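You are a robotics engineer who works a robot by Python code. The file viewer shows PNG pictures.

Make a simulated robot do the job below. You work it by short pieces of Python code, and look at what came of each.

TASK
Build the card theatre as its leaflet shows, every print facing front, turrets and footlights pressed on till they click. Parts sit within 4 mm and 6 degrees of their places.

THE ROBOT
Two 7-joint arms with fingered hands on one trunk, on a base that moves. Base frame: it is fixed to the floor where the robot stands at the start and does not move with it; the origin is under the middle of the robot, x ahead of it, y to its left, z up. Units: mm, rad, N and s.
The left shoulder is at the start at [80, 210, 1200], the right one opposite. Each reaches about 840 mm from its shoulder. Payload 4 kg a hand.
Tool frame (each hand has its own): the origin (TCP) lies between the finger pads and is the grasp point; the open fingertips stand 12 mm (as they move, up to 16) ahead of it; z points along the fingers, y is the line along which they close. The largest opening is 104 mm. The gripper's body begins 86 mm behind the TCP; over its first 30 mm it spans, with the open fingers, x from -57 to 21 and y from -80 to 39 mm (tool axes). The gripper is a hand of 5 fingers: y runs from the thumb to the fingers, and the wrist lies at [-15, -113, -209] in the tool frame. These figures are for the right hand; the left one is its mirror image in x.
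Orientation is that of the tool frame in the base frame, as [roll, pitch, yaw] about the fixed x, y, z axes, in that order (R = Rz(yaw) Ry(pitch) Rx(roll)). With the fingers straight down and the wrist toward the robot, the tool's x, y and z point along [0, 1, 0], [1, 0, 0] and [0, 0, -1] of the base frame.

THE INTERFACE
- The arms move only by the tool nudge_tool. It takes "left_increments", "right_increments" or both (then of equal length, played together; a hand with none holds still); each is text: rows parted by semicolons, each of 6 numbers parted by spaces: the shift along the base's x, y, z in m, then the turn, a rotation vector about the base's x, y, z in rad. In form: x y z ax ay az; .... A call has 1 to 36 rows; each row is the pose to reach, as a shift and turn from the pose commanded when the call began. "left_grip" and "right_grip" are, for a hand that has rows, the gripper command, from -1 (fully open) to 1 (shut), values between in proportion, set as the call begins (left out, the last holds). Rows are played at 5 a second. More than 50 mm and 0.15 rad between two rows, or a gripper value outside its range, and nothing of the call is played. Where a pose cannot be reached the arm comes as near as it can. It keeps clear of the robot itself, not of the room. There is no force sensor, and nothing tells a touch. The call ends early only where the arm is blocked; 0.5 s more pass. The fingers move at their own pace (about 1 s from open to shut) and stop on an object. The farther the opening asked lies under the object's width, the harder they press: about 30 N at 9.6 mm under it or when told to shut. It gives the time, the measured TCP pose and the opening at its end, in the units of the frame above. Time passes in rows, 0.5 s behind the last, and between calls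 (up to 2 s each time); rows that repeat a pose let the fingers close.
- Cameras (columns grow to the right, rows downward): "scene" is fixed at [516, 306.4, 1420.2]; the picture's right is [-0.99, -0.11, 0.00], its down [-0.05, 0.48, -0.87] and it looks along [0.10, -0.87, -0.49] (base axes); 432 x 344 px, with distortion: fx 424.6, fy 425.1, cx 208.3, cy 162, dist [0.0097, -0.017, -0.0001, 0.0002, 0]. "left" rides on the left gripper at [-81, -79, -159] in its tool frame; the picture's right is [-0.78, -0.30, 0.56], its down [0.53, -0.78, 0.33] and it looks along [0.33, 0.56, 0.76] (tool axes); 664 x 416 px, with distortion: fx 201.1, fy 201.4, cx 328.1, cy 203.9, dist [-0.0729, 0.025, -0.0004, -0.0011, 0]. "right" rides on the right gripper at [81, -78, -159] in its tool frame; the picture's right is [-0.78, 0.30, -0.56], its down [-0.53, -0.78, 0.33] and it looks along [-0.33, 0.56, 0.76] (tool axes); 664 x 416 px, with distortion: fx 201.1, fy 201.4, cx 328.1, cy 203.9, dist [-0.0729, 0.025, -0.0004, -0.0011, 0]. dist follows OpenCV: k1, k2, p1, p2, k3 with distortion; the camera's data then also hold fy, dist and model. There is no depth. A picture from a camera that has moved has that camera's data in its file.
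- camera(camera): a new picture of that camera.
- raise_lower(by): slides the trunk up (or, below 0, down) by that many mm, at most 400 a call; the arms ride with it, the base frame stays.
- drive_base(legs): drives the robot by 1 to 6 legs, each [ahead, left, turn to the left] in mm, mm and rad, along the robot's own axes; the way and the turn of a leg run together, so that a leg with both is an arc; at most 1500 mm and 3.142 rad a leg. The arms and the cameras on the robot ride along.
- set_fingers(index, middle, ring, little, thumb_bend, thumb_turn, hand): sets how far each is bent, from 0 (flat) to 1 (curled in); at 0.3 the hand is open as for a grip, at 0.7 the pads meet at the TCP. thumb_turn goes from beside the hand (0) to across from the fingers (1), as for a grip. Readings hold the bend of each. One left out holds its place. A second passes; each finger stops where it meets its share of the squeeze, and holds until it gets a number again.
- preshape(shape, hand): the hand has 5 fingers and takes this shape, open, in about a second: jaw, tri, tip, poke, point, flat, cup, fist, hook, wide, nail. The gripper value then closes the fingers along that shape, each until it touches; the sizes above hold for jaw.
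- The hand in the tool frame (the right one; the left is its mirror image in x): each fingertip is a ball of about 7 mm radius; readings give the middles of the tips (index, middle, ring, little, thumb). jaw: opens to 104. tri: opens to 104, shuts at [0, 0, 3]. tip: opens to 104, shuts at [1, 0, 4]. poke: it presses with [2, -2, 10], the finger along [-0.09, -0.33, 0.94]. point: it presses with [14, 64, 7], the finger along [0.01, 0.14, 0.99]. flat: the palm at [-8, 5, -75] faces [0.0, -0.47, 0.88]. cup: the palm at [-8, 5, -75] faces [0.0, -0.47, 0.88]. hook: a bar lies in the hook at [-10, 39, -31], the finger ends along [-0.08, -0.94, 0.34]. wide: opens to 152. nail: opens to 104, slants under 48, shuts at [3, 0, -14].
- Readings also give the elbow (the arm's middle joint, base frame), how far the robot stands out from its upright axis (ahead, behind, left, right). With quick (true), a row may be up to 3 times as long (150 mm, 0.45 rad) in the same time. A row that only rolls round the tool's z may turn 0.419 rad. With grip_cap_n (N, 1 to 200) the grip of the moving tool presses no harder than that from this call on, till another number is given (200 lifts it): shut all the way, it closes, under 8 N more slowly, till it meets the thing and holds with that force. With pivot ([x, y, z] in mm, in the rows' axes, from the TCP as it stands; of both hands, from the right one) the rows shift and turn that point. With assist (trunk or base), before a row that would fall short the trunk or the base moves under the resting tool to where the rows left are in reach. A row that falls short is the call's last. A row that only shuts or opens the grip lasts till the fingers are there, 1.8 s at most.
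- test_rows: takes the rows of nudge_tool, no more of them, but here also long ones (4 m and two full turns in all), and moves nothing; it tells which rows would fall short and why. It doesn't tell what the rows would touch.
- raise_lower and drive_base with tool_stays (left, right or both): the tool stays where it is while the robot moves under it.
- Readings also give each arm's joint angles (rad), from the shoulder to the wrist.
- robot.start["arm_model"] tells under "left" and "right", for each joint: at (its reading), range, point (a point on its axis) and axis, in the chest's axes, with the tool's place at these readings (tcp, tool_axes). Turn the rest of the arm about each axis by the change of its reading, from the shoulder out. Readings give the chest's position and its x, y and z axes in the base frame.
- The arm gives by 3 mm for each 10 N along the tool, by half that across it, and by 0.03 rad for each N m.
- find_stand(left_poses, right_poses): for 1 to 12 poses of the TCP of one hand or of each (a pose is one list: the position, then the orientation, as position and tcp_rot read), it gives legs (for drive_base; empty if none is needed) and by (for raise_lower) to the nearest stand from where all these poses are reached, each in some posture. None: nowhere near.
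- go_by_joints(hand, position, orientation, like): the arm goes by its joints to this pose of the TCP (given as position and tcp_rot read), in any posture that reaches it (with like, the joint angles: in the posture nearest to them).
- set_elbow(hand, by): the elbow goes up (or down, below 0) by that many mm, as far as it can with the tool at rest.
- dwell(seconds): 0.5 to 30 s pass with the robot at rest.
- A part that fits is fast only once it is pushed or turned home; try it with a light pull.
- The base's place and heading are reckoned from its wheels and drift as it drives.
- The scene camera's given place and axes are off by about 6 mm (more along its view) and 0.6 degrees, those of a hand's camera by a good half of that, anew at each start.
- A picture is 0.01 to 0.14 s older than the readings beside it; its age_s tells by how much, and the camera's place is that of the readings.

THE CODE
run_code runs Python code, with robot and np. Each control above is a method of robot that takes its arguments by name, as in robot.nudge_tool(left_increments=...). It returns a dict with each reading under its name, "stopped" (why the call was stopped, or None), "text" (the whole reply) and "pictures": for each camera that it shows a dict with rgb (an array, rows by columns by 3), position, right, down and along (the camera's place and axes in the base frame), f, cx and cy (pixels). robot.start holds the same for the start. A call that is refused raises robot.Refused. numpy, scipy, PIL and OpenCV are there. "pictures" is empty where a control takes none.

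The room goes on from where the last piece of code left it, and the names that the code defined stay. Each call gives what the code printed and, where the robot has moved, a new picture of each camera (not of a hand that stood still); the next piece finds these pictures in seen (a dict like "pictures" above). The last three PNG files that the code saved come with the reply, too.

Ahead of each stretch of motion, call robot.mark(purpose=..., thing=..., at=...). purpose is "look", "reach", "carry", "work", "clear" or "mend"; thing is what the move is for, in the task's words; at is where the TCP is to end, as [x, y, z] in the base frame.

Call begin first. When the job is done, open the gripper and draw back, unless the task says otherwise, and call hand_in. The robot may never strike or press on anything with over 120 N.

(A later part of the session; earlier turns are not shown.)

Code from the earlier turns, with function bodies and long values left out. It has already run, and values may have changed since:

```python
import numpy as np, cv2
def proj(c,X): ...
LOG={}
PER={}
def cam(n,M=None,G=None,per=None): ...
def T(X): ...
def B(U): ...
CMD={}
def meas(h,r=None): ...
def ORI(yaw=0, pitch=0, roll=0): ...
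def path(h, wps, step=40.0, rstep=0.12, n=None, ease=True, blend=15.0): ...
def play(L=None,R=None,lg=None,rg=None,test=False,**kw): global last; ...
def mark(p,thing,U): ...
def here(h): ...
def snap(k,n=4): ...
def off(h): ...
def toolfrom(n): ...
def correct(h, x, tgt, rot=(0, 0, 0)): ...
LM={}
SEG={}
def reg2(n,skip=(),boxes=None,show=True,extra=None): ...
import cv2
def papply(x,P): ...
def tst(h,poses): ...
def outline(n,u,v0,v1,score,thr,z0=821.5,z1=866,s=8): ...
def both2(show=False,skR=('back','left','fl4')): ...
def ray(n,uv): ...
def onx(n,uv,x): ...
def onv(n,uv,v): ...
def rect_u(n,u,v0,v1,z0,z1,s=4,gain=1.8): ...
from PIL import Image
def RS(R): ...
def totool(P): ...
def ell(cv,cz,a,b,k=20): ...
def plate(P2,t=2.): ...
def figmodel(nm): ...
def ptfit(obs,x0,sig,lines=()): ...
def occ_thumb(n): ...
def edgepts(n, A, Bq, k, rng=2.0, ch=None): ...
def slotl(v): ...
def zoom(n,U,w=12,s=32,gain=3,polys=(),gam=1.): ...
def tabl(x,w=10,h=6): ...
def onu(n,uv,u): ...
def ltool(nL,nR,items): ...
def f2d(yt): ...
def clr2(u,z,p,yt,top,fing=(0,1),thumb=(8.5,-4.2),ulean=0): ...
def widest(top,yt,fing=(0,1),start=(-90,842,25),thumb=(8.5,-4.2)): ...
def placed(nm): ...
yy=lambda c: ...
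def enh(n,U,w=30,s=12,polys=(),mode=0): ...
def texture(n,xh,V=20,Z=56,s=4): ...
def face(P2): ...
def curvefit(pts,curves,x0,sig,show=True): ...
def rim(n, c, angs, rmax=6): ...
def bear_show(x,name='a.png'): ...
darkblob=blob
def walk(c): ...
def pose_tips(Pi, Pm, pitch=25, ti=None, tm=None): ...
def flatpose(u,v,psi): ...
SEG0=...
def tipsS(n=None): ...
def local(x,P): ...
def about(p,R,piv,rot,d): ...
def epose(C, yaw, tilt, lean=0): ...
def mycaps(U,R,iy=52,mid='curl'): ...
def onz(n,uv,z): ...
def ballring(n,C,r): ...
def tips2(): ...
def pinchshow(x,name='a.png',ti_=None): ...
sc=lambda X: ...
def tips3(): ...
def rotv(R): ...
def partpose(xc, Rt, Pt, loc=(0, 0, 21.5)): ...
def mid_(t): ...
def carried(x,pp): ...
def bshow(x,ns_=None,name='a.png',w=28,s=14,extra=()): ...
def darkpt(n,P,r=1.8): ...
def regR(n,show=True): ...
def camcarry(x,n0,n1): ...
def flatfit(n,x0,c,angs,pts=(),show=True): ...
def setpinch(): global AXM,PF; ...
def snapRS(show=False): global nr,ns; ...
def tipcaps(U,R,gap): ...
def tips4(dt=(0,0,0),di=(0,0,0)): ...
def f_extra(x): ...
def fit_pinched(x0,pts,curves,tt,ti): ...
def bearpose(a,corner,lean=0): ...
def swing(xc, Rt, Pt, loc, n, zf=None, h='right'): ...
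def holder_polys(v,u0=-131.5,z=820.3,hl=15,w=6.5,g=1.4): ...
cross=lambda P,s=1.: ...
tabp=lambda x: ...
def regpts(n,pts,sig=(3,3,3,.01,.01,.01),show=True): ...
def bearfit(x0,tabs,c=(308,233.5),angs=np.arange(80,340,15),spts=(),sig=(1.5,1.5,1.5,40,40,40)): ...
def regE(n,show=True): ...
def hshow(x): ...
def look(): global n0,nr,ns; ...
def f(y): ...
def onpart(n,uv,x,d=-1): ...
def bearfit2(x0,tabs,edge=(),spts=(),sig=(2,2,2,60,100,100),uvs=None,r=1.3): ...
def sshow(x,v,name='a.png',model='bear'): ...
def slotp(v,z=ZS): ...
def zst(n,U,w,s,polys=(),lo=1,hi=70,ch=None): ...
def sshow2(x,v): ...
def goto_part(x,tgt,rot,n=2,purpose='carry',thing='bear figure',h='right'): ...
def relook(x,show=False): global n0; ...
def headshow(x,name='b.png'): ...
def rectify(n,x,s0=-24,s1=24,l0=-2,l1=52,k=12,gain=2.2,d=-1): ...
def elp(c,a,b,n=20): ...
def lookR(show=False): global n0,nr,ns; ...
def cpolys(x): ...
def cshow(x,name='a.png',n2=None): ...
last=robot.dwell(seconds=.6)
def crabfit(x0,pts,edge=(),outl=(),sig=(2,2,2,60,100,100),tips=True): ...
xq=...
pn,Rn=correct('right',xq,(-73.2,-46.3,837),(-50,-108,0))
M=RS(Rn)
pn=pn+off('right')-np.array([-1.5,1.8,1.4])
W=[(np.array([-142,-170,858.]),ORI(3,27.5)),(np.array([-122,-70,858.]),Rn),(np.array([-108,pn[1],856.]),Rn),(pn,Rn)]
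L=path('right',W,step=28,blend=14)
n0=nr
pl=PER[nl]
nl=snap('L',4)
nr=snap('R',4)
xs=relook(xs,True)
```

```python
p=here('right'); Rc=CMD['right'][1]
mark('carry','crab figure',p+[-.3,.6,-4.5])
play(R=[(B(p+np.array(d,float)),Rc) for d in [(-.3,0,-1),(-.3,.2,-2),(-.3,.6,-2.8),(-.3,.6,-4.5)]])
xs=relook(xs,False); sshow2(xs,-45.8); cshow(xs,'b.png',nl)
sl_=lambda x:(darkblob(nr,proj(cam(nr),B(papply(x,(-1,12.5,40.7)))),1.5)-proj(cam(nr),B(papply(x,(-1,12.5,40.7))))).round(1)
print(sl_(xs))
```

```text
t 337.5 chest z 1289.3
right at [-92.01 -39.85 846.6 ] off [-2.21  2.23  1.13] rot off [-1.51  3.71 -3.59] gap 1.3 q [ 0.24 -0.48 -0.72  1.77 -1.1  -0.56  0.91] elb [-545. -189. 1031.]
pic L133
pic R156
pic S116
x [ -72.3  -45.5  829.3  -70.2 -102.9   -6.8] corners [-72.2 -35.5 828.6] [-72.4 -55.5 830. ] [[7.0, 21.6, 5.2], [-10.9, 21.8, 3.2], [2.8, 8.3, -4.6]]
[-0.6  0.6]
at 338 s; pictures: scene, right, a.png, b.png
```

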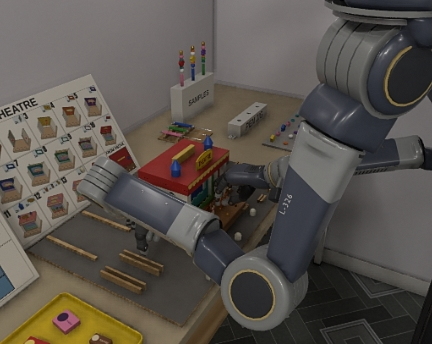

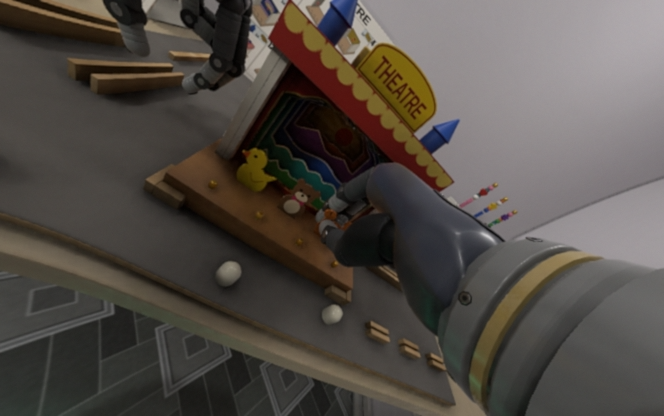

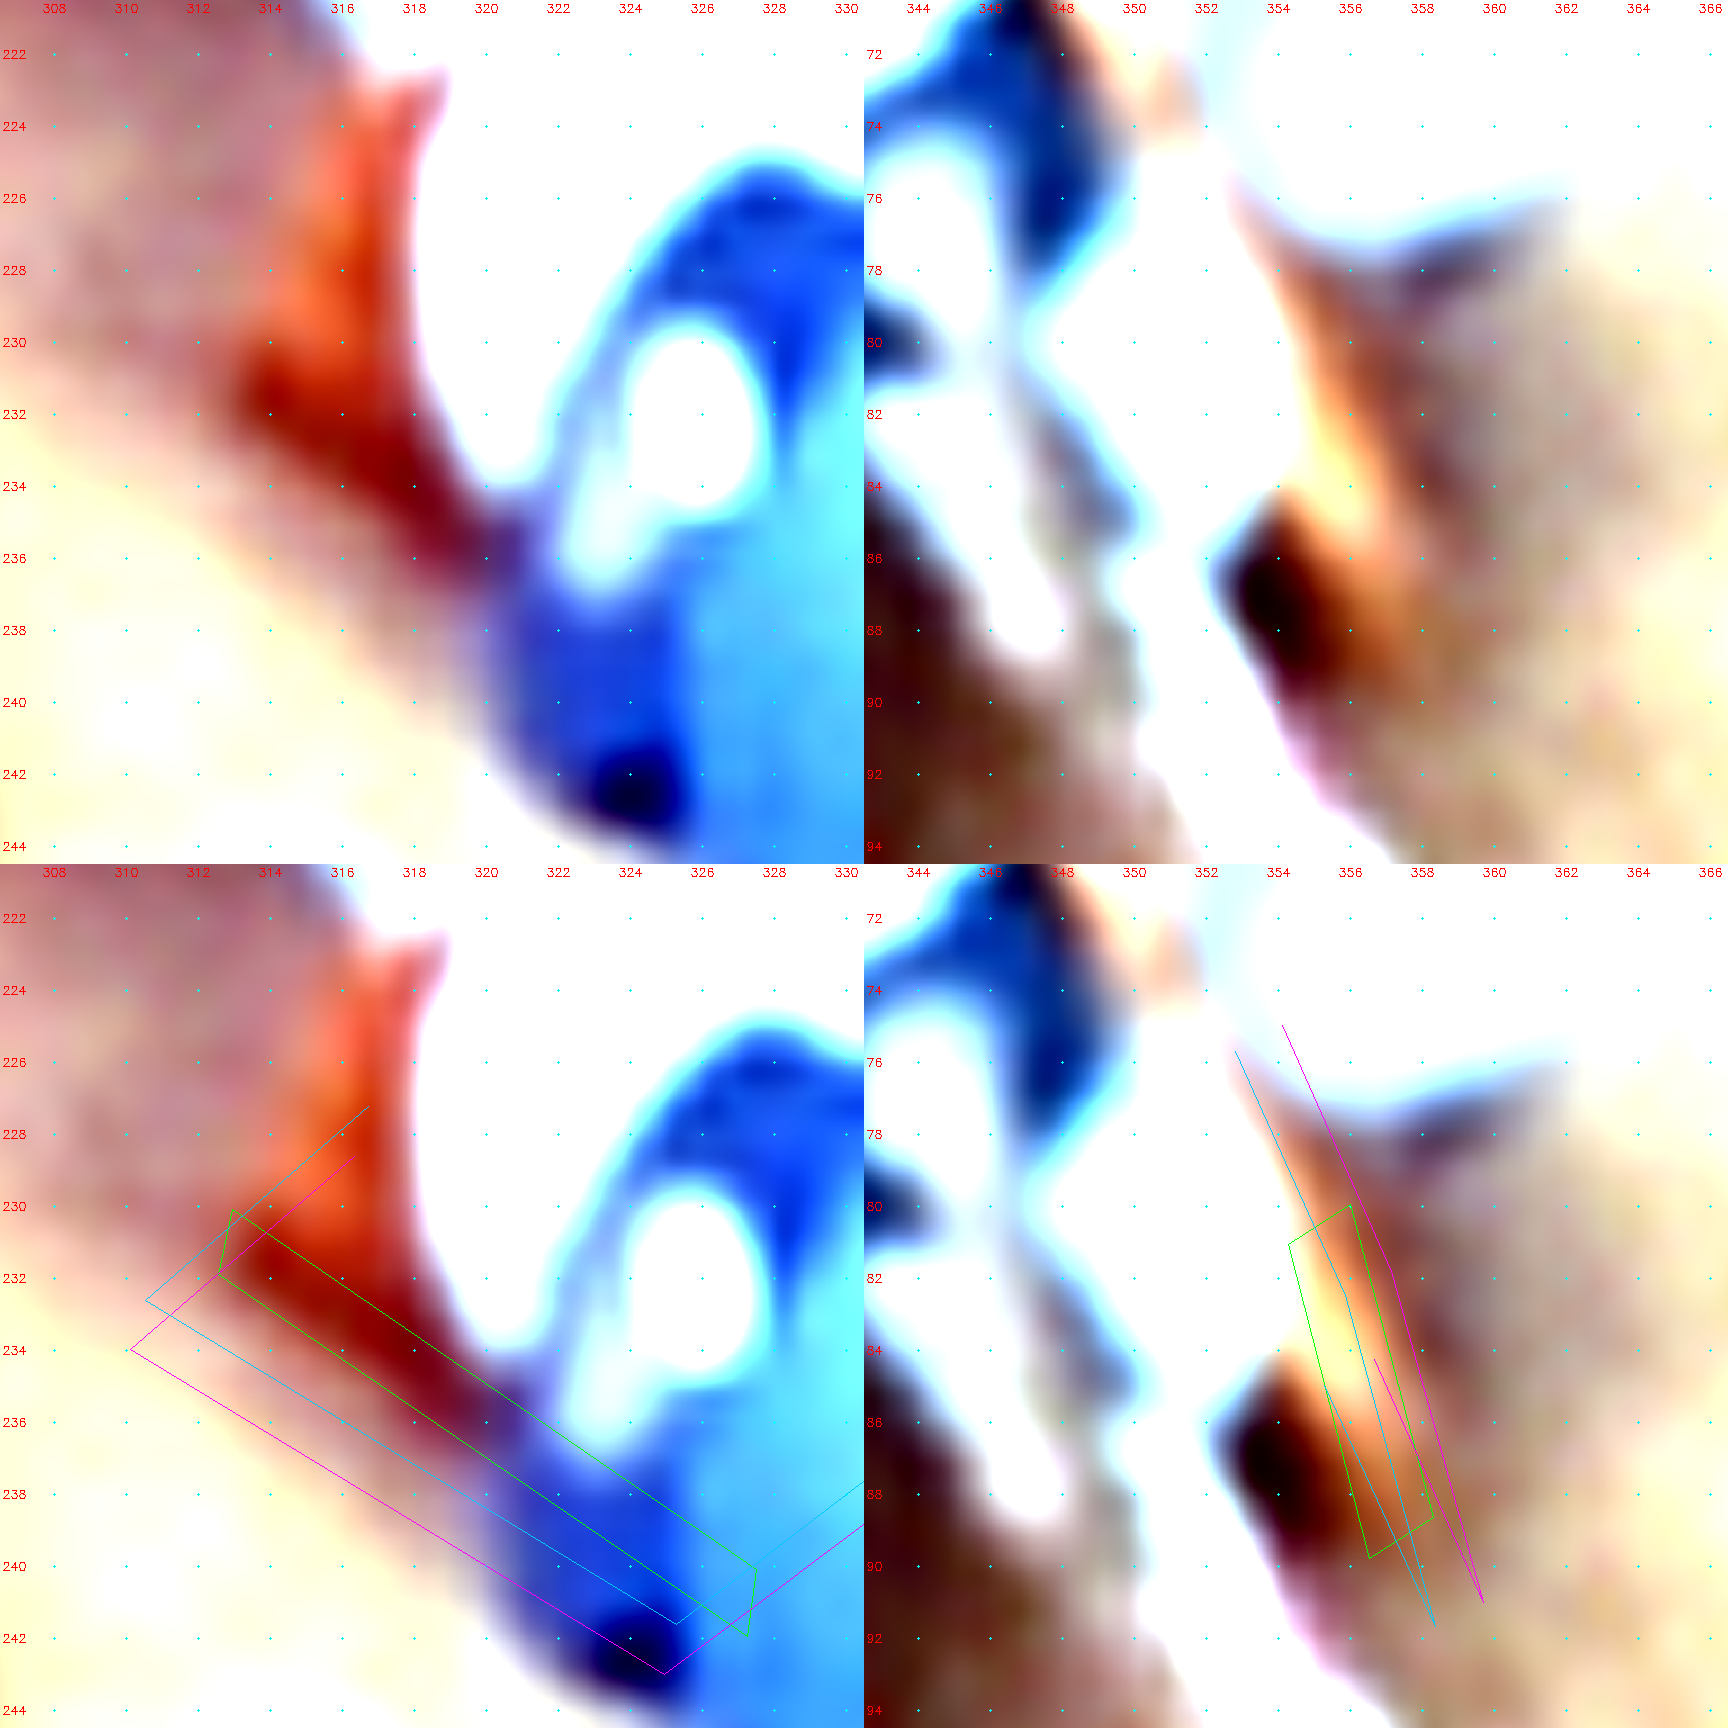

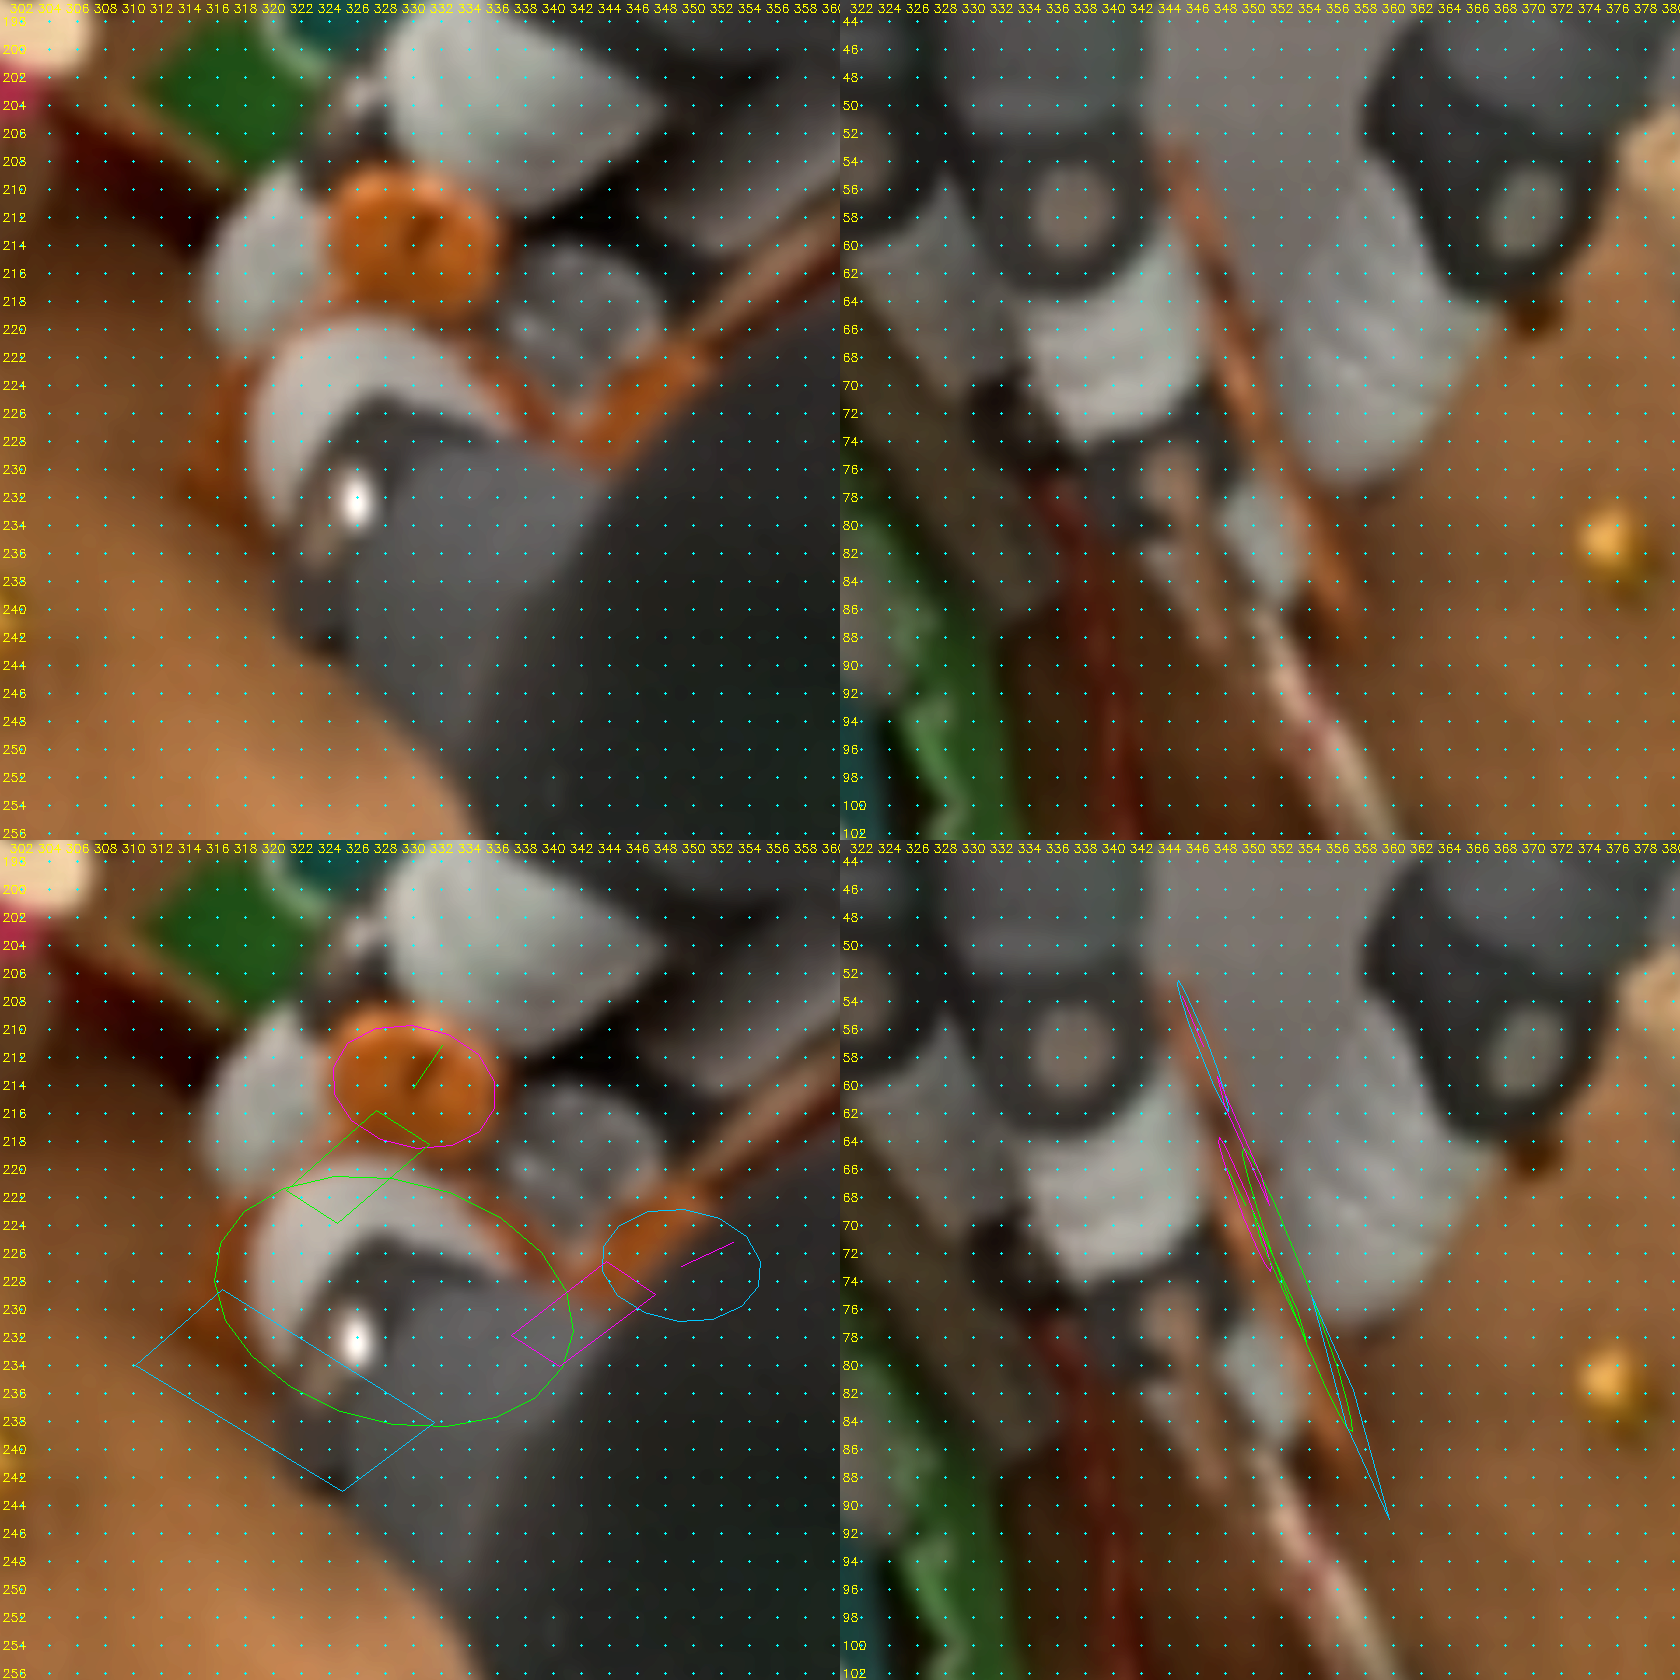

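```python
goto_part(xs,(-71.5,-45.9,824.3),(-8,-66,0),n=4,thing='crab figure')
xs=relook(xs,False); cshow(xs,'b.png',nl); print(sl_(xs))
pT,RT=toolfrom(nr); print(T(pT),np.degrees(np.arcsin(RS(RT)[2,1])),here('right'))
```

```text
t 338.6 chest z 1289.3
right at [-90.28 -41.26 842.5 ] off [-1.87  2.51  0.97] rot off [-0.19  8.4  -1.1 ] gap 1.2 q [ 0.21 -0.46 -0.65  1.78 -0.92 -0.55  0.81] elb [-542. -192. 1029.]
pic L134
pic R157
pic S117
x [-71.8 -45.6 824.3  -9.1 -64.7  -0.9] corners [-71.8 -35.6 824.2] [-71.8 -55.6 824.4] [[7.0, 21.6, 5.2], [-10.9, 21.8, 3.2], [2.8, 8.3, -4.6]]
[-0.2  0.2]
[-90.33 -43.24 842.83] 19.905433393778374 [-88.4  -43.77 841.53]
at 339 s; pictures: scene, right, b.png
```

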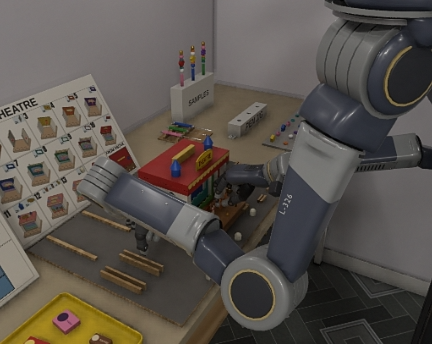

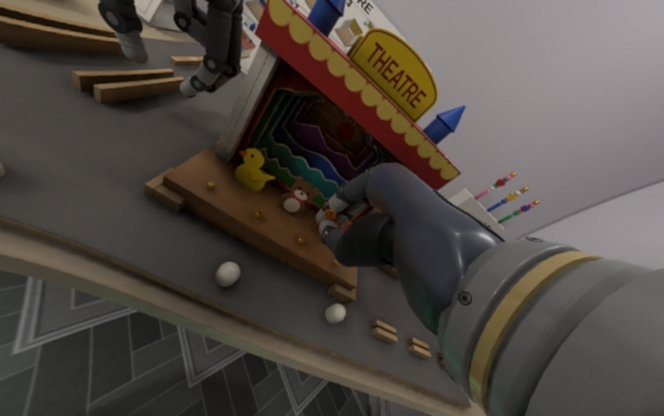

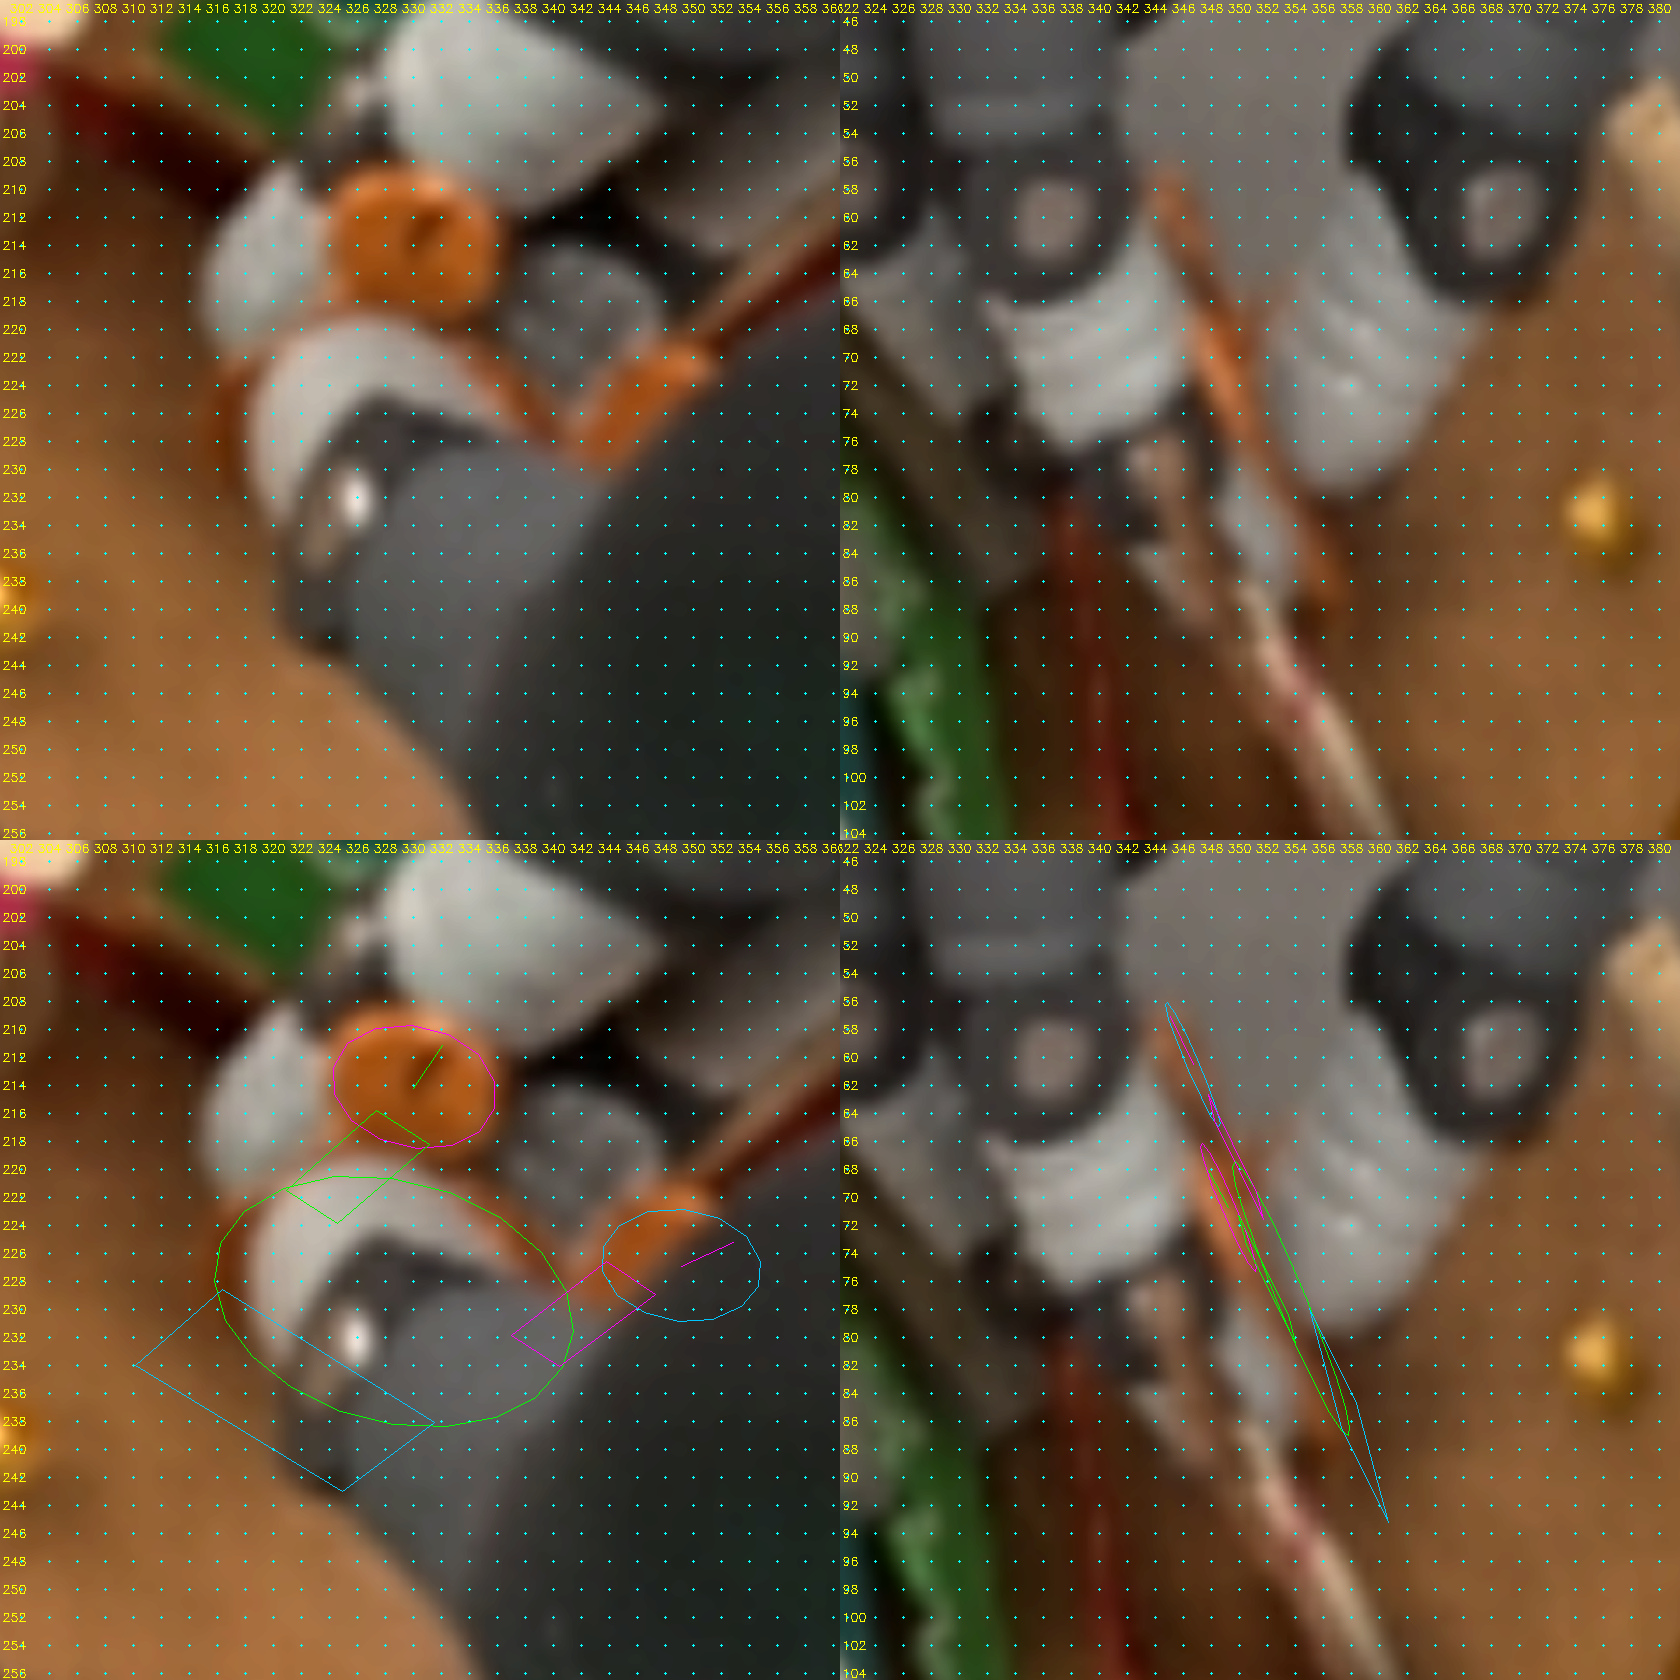

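```python
for yt in (32,36,40):
    m,P=widest(868.5,yt,start=(-90,842,22),thumb=(9,-4.5)); print(yt,m,P)
    print('  start',{k:round(float(v),1) for k,v in clr2(-88.3,842.5,20,yt,868.5).items()})
    print('  max u of middle',max(max(u+q[0]*np.cos(np.radians(p))+q[1]*np.sin(np.radians(p))+q[2] for q in f2d(yt)[1]) for (u,z,p),_ in P+[((-88.3,842,20),0)]))
```

```text
32 2.5 [((-90, 842, 22), np.float64(1.8)), ((-90, 842, 25), np.float64(2.2)), ((-90, 842, 28), np.float64(2.7)), ((-90, 844, 28), np.float64(2.7)), ((-90, 844, 31), np.float64(2.6)), ((-90, 846, 31), np.float64(2.6)), ((-90, 848, 31), np.float64(2.6)), ((-90, 850, 31), np.float64(2.6)), ((-90, 852, 31), np.float64(2.6)), ((-90, 854, 31), np.float64(2.6)), ((-90, 856, 31), np.float64(2.7)), ((-90, 858, 31), np.float64(3.1)), ((-90, 860, 31), np.float64(3.1)), ((-92, 862, 31), np.float64(3.2)), ((-94, 864, 31), np.float64(2.9)), ((-96, 864, 34), np.float64(2.7)), ((-98, 864, 37), np.float64(3.5)), ((-100, 862, 40), np.float64(2.9)), ((-102, 862, 40), np.float64(2.9)), ((-104, 860, 43), np.float64(2.9)), ((-106, 858, 46), np.float64(3.7)), ((-108, 856, 49), np.float64(5.3)), ((-110, 854, 52), np.float64(7.5)), ((-112, 852, 55), np.float64(10.0)), ((-114, 852, 55), np.float64(11.8)), ((-116, 852, 55), np.float64(13.7)), ((-118, 852, 55), np.float64(15.6)), ((-120, 852, 55), np.float64(17.5)), ((-122, 852, 55), np.float64(19.5)), ((-124, 852, 55), np.float64(21.4)), ((-126, 852, 55), np.float64(23.4)), ((-128, 852, 55), np.float64(25.0)), ((-130, 852, 55), np.float64(26.0)), ((-132, 852, 55), np.float64(27.1)), ((-134, 852, 55), np.float64(28.2)), ((-136, 852, 55), np.float64(29.5))]
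  start {'fig': 0.2, 'roof': 8.5, 'pros': 10.9, 'strip': 4.1, 'green': 11.3, 'floor': 8.5}
  max u of middle -36.806876960043844
36 4.0 [((-90, 842, 22), np.float64(1.8)), ((-92, 842, 25), np.float64(4.2)), ((-92, 842, 28), np.float64(4.4)), ((-92, 844, 28), np.float64(4.7)), ((-92, 846, 28), np.float64(4.7)), ((-92, 848, 28), np.float64(4.7)), ((-92, 850, 28), np.float64(4.7)), ((-92, 852, 28), np.float64(4.7)), ((-92, 854, 28), np.float64(4.7)), ((-92, 856, 28), np.float64(4.6)), ((-92, 856, 31), np.float64(4.5)), ((-92, 858, 31), np.float64(4.4)), ((-94, 860, 31), np.float64(4.5)), ((-94, 860, 34), np.float64(4.8)), ((-96, 862, 34), np.float64(4.7)), ((-98, 864, 34), np.float64(4.5)), ((-100, 864, 34), np.float64(4.6)), ((-102, 864, 34), np.float64(4.2)), ((-104, 864, 34), np.float64(4.1)), ((-106, 864, 34), np.float64(4.1)), ((-108, 862, 37), np.float64(4.0)), ((-110, 860, 40), np.float64(4.7)), ((-112, 858, 43), np.float64(6.1)), ((-114, 856, 46), np.float64(8.0)), ((-116, 854, 49), np.float64(10.3)), ((-118, 852, 52), np.float64(12.9)), ((-120, 850, 55), np.float64(15.7)), ((-122, 850, 55), np.float64(17.6)), ((-124, 850, 55), np.float64(19.5)), ((-126, 850, 55), np.float64(21.4)), ((-128, 850, 55), np.float64(23.3)), ((-130, 850, 55), np.float64(24.3)), ((-132, 850, 55), np.float64(25.4)), ((-134, 850, 55), np.float64(26.6)), ((-136, 850, 55), np.float64(27.9))]
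  start {'fig': 0.2, 'roof': 8.2, 'pros': 10.0, 'strip': 3.3, 'green': 9.6, 'floor': 8.6}
  max u of middle -33.96403024232526
40 5.5 [((-90, 842, 22), np.float64(1.8)), ((-92, 842, 25), np.float64(4.2)), ((-94, 842, 28), np.float64(5.8)), ((-94, 844, 28), np.float64(6.3)), ((-94, 846, 28), np.float64(6.4)), ((-94, 848, 28), np.float64(6.4)), ((-94, 850, 28), np.float64(6.4)), ((-94, 852, 28), np.float64(6.4)), ((-94, 852, 31), np.float64(5.6)), ((-94, 854, 31), np.float64(5.9)), ((-94, 854, 34), np.float64(5.6)), ((-94, 856, 34), np.float64(6.5)), ((-96, 858, 34), np.float64(6.0)), ((-98, 860, 34), np.float64(5.8)), ((-100, 860, 37), np.float64(5.6)), ((-102, 860, 40), np.float64(6.3)), ((-104, 858, 43), np.float64(5.8)), ((-106, 858, 43), np.float64(5.8)), ((-108, 856, 46), np.float64(5.8)), ((-110, 854, 49), np.float64(6.5)), ((-112, 852, 52), np.float64(8.0)), ((-114, 850, 55), np.float64(10.1)), ((-116, 850, 55), np.float64(11.7)), ((-118, 850, 55), np.float64(13.4)), ((-120, 850, 55), np.float64(15.1)), ((-122, 850, 55), np.float64(16.8)), ((-124, 850, 55), np.float64(18.6)), ((-126, 850, 55), np.float64(20.4)), ((-128, 850, 55), np.float64(22.2)), ((-130, 850, 55), np.float64(24.1)), ((-132, 850, 55), np.float64(25.4)), ((-134, 850, 55), np.float64(26.6)), ((-136, 850, 55), np.float64(27.9))]
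  start {'fig': 0.2, 'roof': 8.0, 'pros': 9.0, 'strip': 4.0, 'green': 7.7, 'floor': 8.6}
  max u of middle -31.12118352460668
at 339 s; pictures: none, as the robot has not moved
```

```python
mark('clear','crab figure',(-125,-44,858))
last=robot.set_fingers(index=.472,middle=.472,hand='right'); print(last['right_fingertips'],last['right_bend'])
both2(); cshow(xs,'b.png',nl)
print({k:np.round(v,1) for k,v in LM.items()} if not isinstance(LM['fl1'],tuple) else LM)
ims=[zoom(n,U,w=w,s=440//(2*w),gain=1.7) [:432,:432] for n,U,w in [('R145',(-147,18,820),18),('R150',(-136.9,-83,820),18),('R142',(-136.9,-83,820),18),('R157',(-147,18,820),18),('L125',(-150.9,154.9,820),18),('R147',(-150.9,154.9,820),36),('S104',(-147,18,820),9),('S104',(-136.9,-83,820),9)]]
Image.fromarray(np.vstack([np.hstack(ims[:4]),np.hstack(ims[4:])])).save('a.png')
```

```text
[[7.7, 34.1, 7.4], [-11.0, 28.4, 4.5], [-23.5, -13.2, -54.3], [-34.8, -14.3, -59.4], [4.3, 9.6, -3.5]] [0.48, 0.54, 0.95, 0.95, 0.78, 1.0]
pic L135
pic R158
pic S118
{'fl1': (array([-150.92,  154.88,  820.  ]), 'fl'), 'fl2': (array([-147.03,   18.05,  819.97]), 'fl'), 'fl3': (array([-136.87,  -83.04,  819.45]), 'fl'), 'fl4': (array([135.85, -91.49, 819.67]), 'fl'), 'peg1': (array([-98.6 ,  65.8 , 835.25]), 'peg'), 'peg2': (array([-98.6 ,  21.93, 835.25]), 'peg'), 'peg3': (array([-98.6 , -21.93, 835.25]), 'peg'), 'peg4': (array([-98.6 , -65.8 , 835.25]), 'peg')}
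at 340 s; pictures: scene, right, b.png, a.png
```

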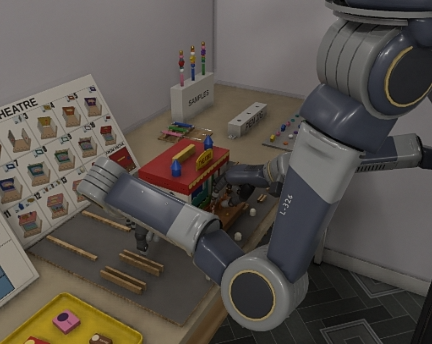

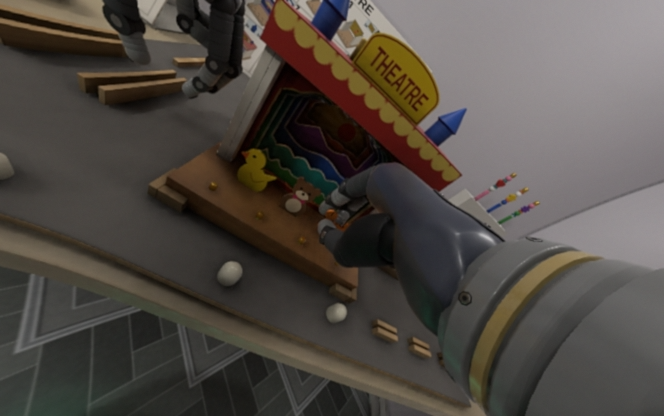

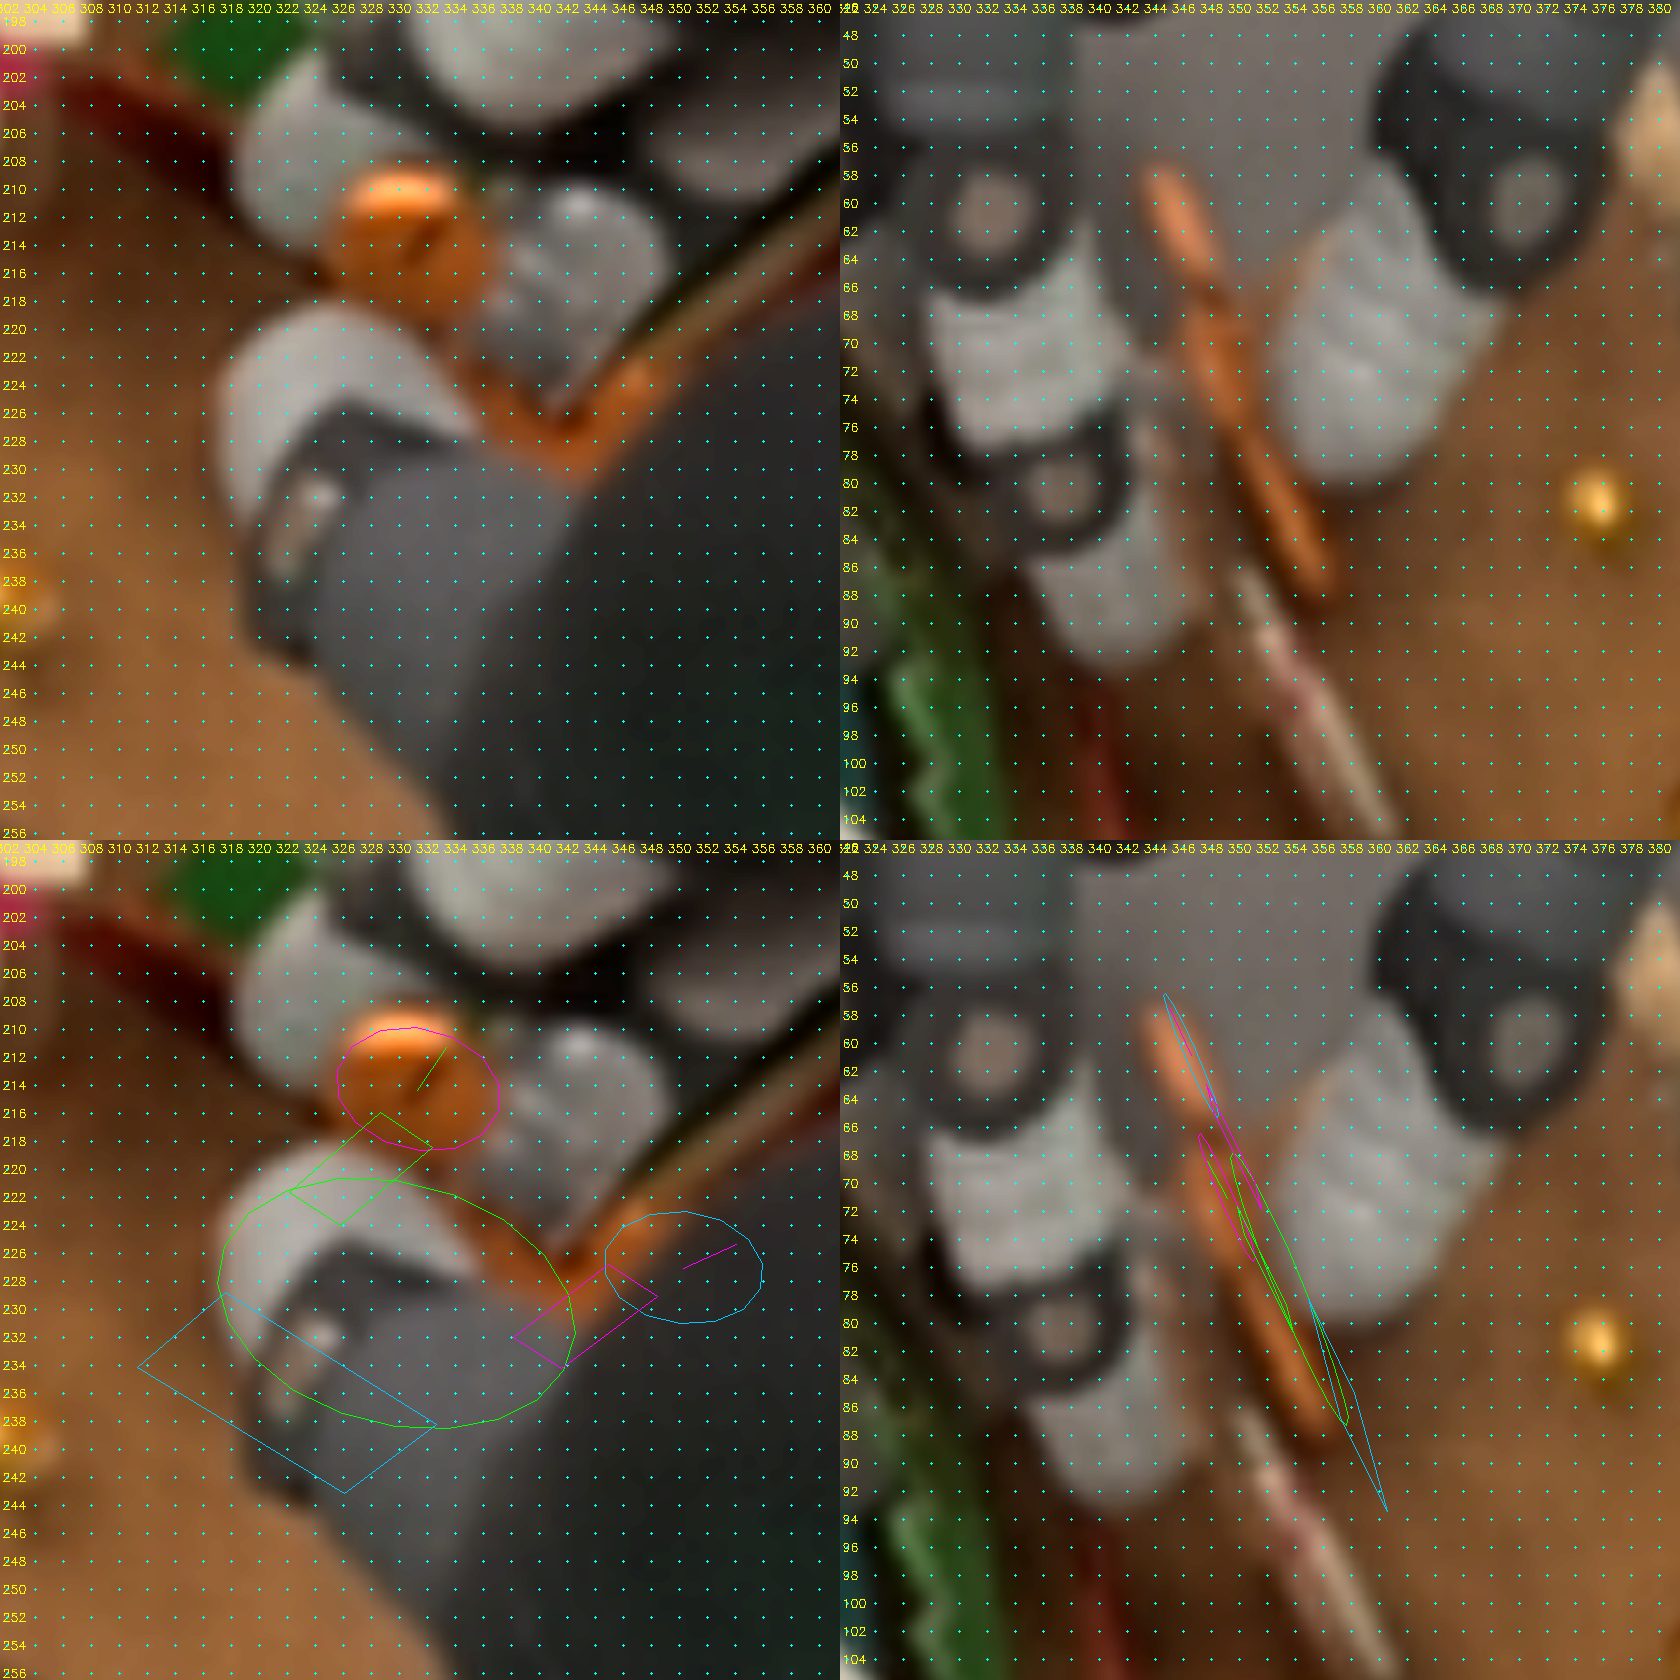

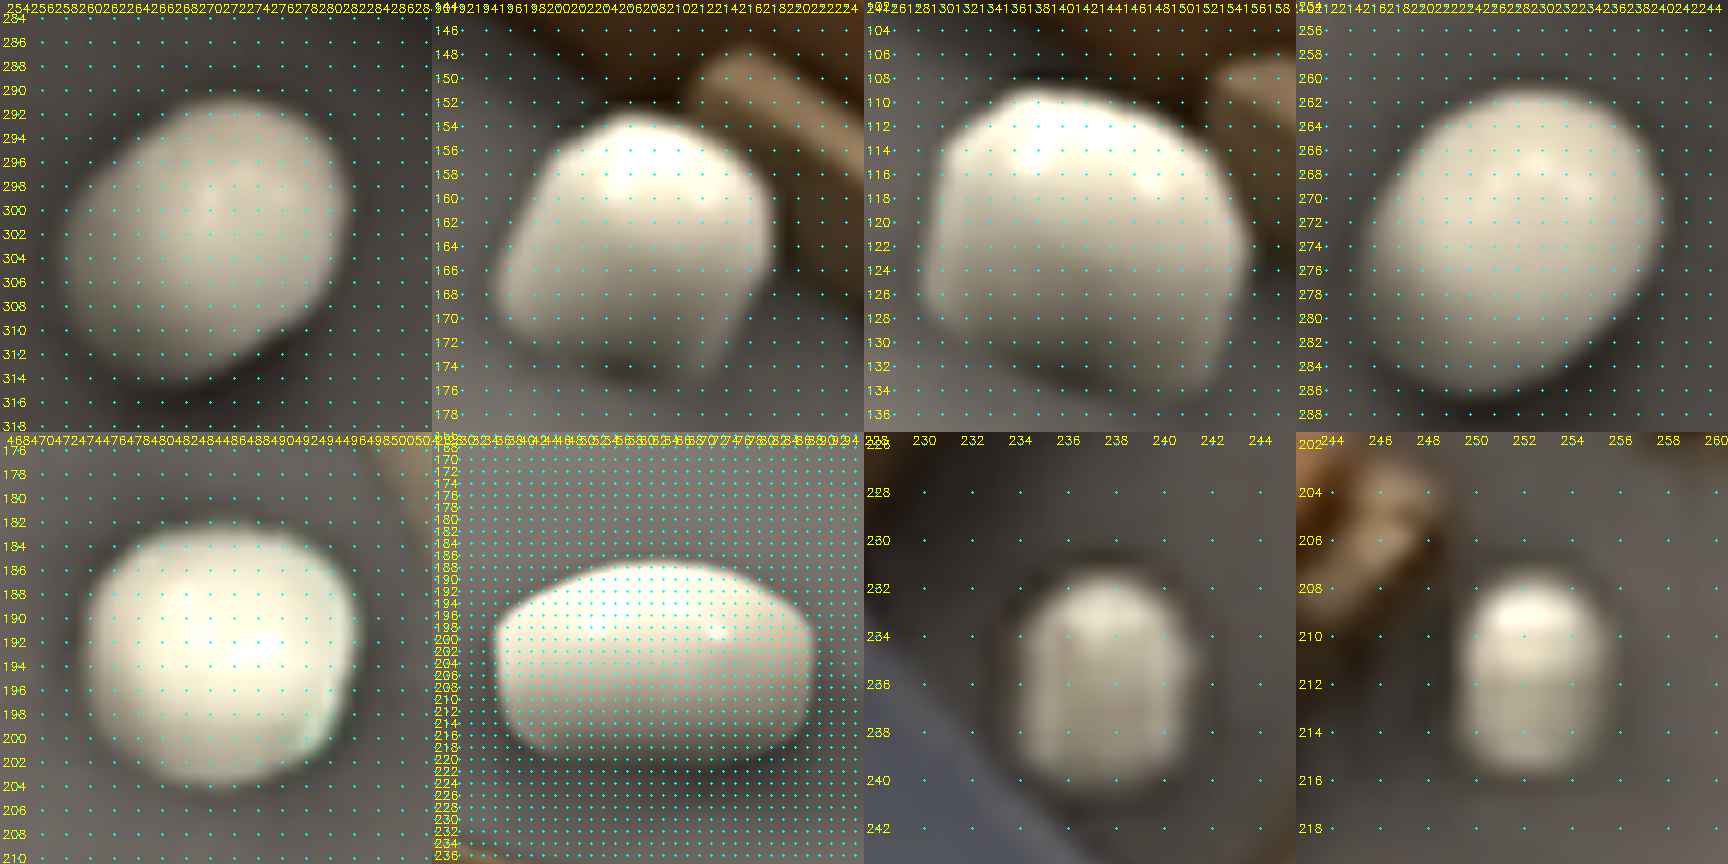

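```python
print(T(meas('right')[0]),off('right'),T(toolfrom(nr)[0]),T(toolfrom('R157')[0]))
def cr(n,x0,y0,w,h,s,g=3): return np.clip(cv2.resize(np.asarray(LOG[n]['rgb'],np.float32)[y0:y0+h,x0:x0+w],None,fx=s,fy=s,interpolation=cv2.INTER_CUBIC)*g,0,255).astype(np.uint8)
Image.fromarray(np.hstack([cr(n,310,150,110,100,8) for n in('R157',nr)])).save('a.png')
Image.fromarray(np.hstack([cr(n,280,0,100,110,8,2.5) for n in('L134',nl)])).save('b.png')
d=np.abs(np.asarray(LOG[nl]['rgb'],float)-np.asarray(LOG['L134']['rgb'],float)).sum(2)
Image.fromarray(cv2.resize(np.clip(d*3,0,255).astype(np.uint8),None,fx=2.5,fy=2.5)).save('c.png')
```

```text
[-91.44 -41.35 842.7 ] [-3.04  2.42  1.17] [-91.18 -42.3  843.64] [-90.33 -43.24 842.83]
at 340 s; pictures: a.png, b.png, c.png
```

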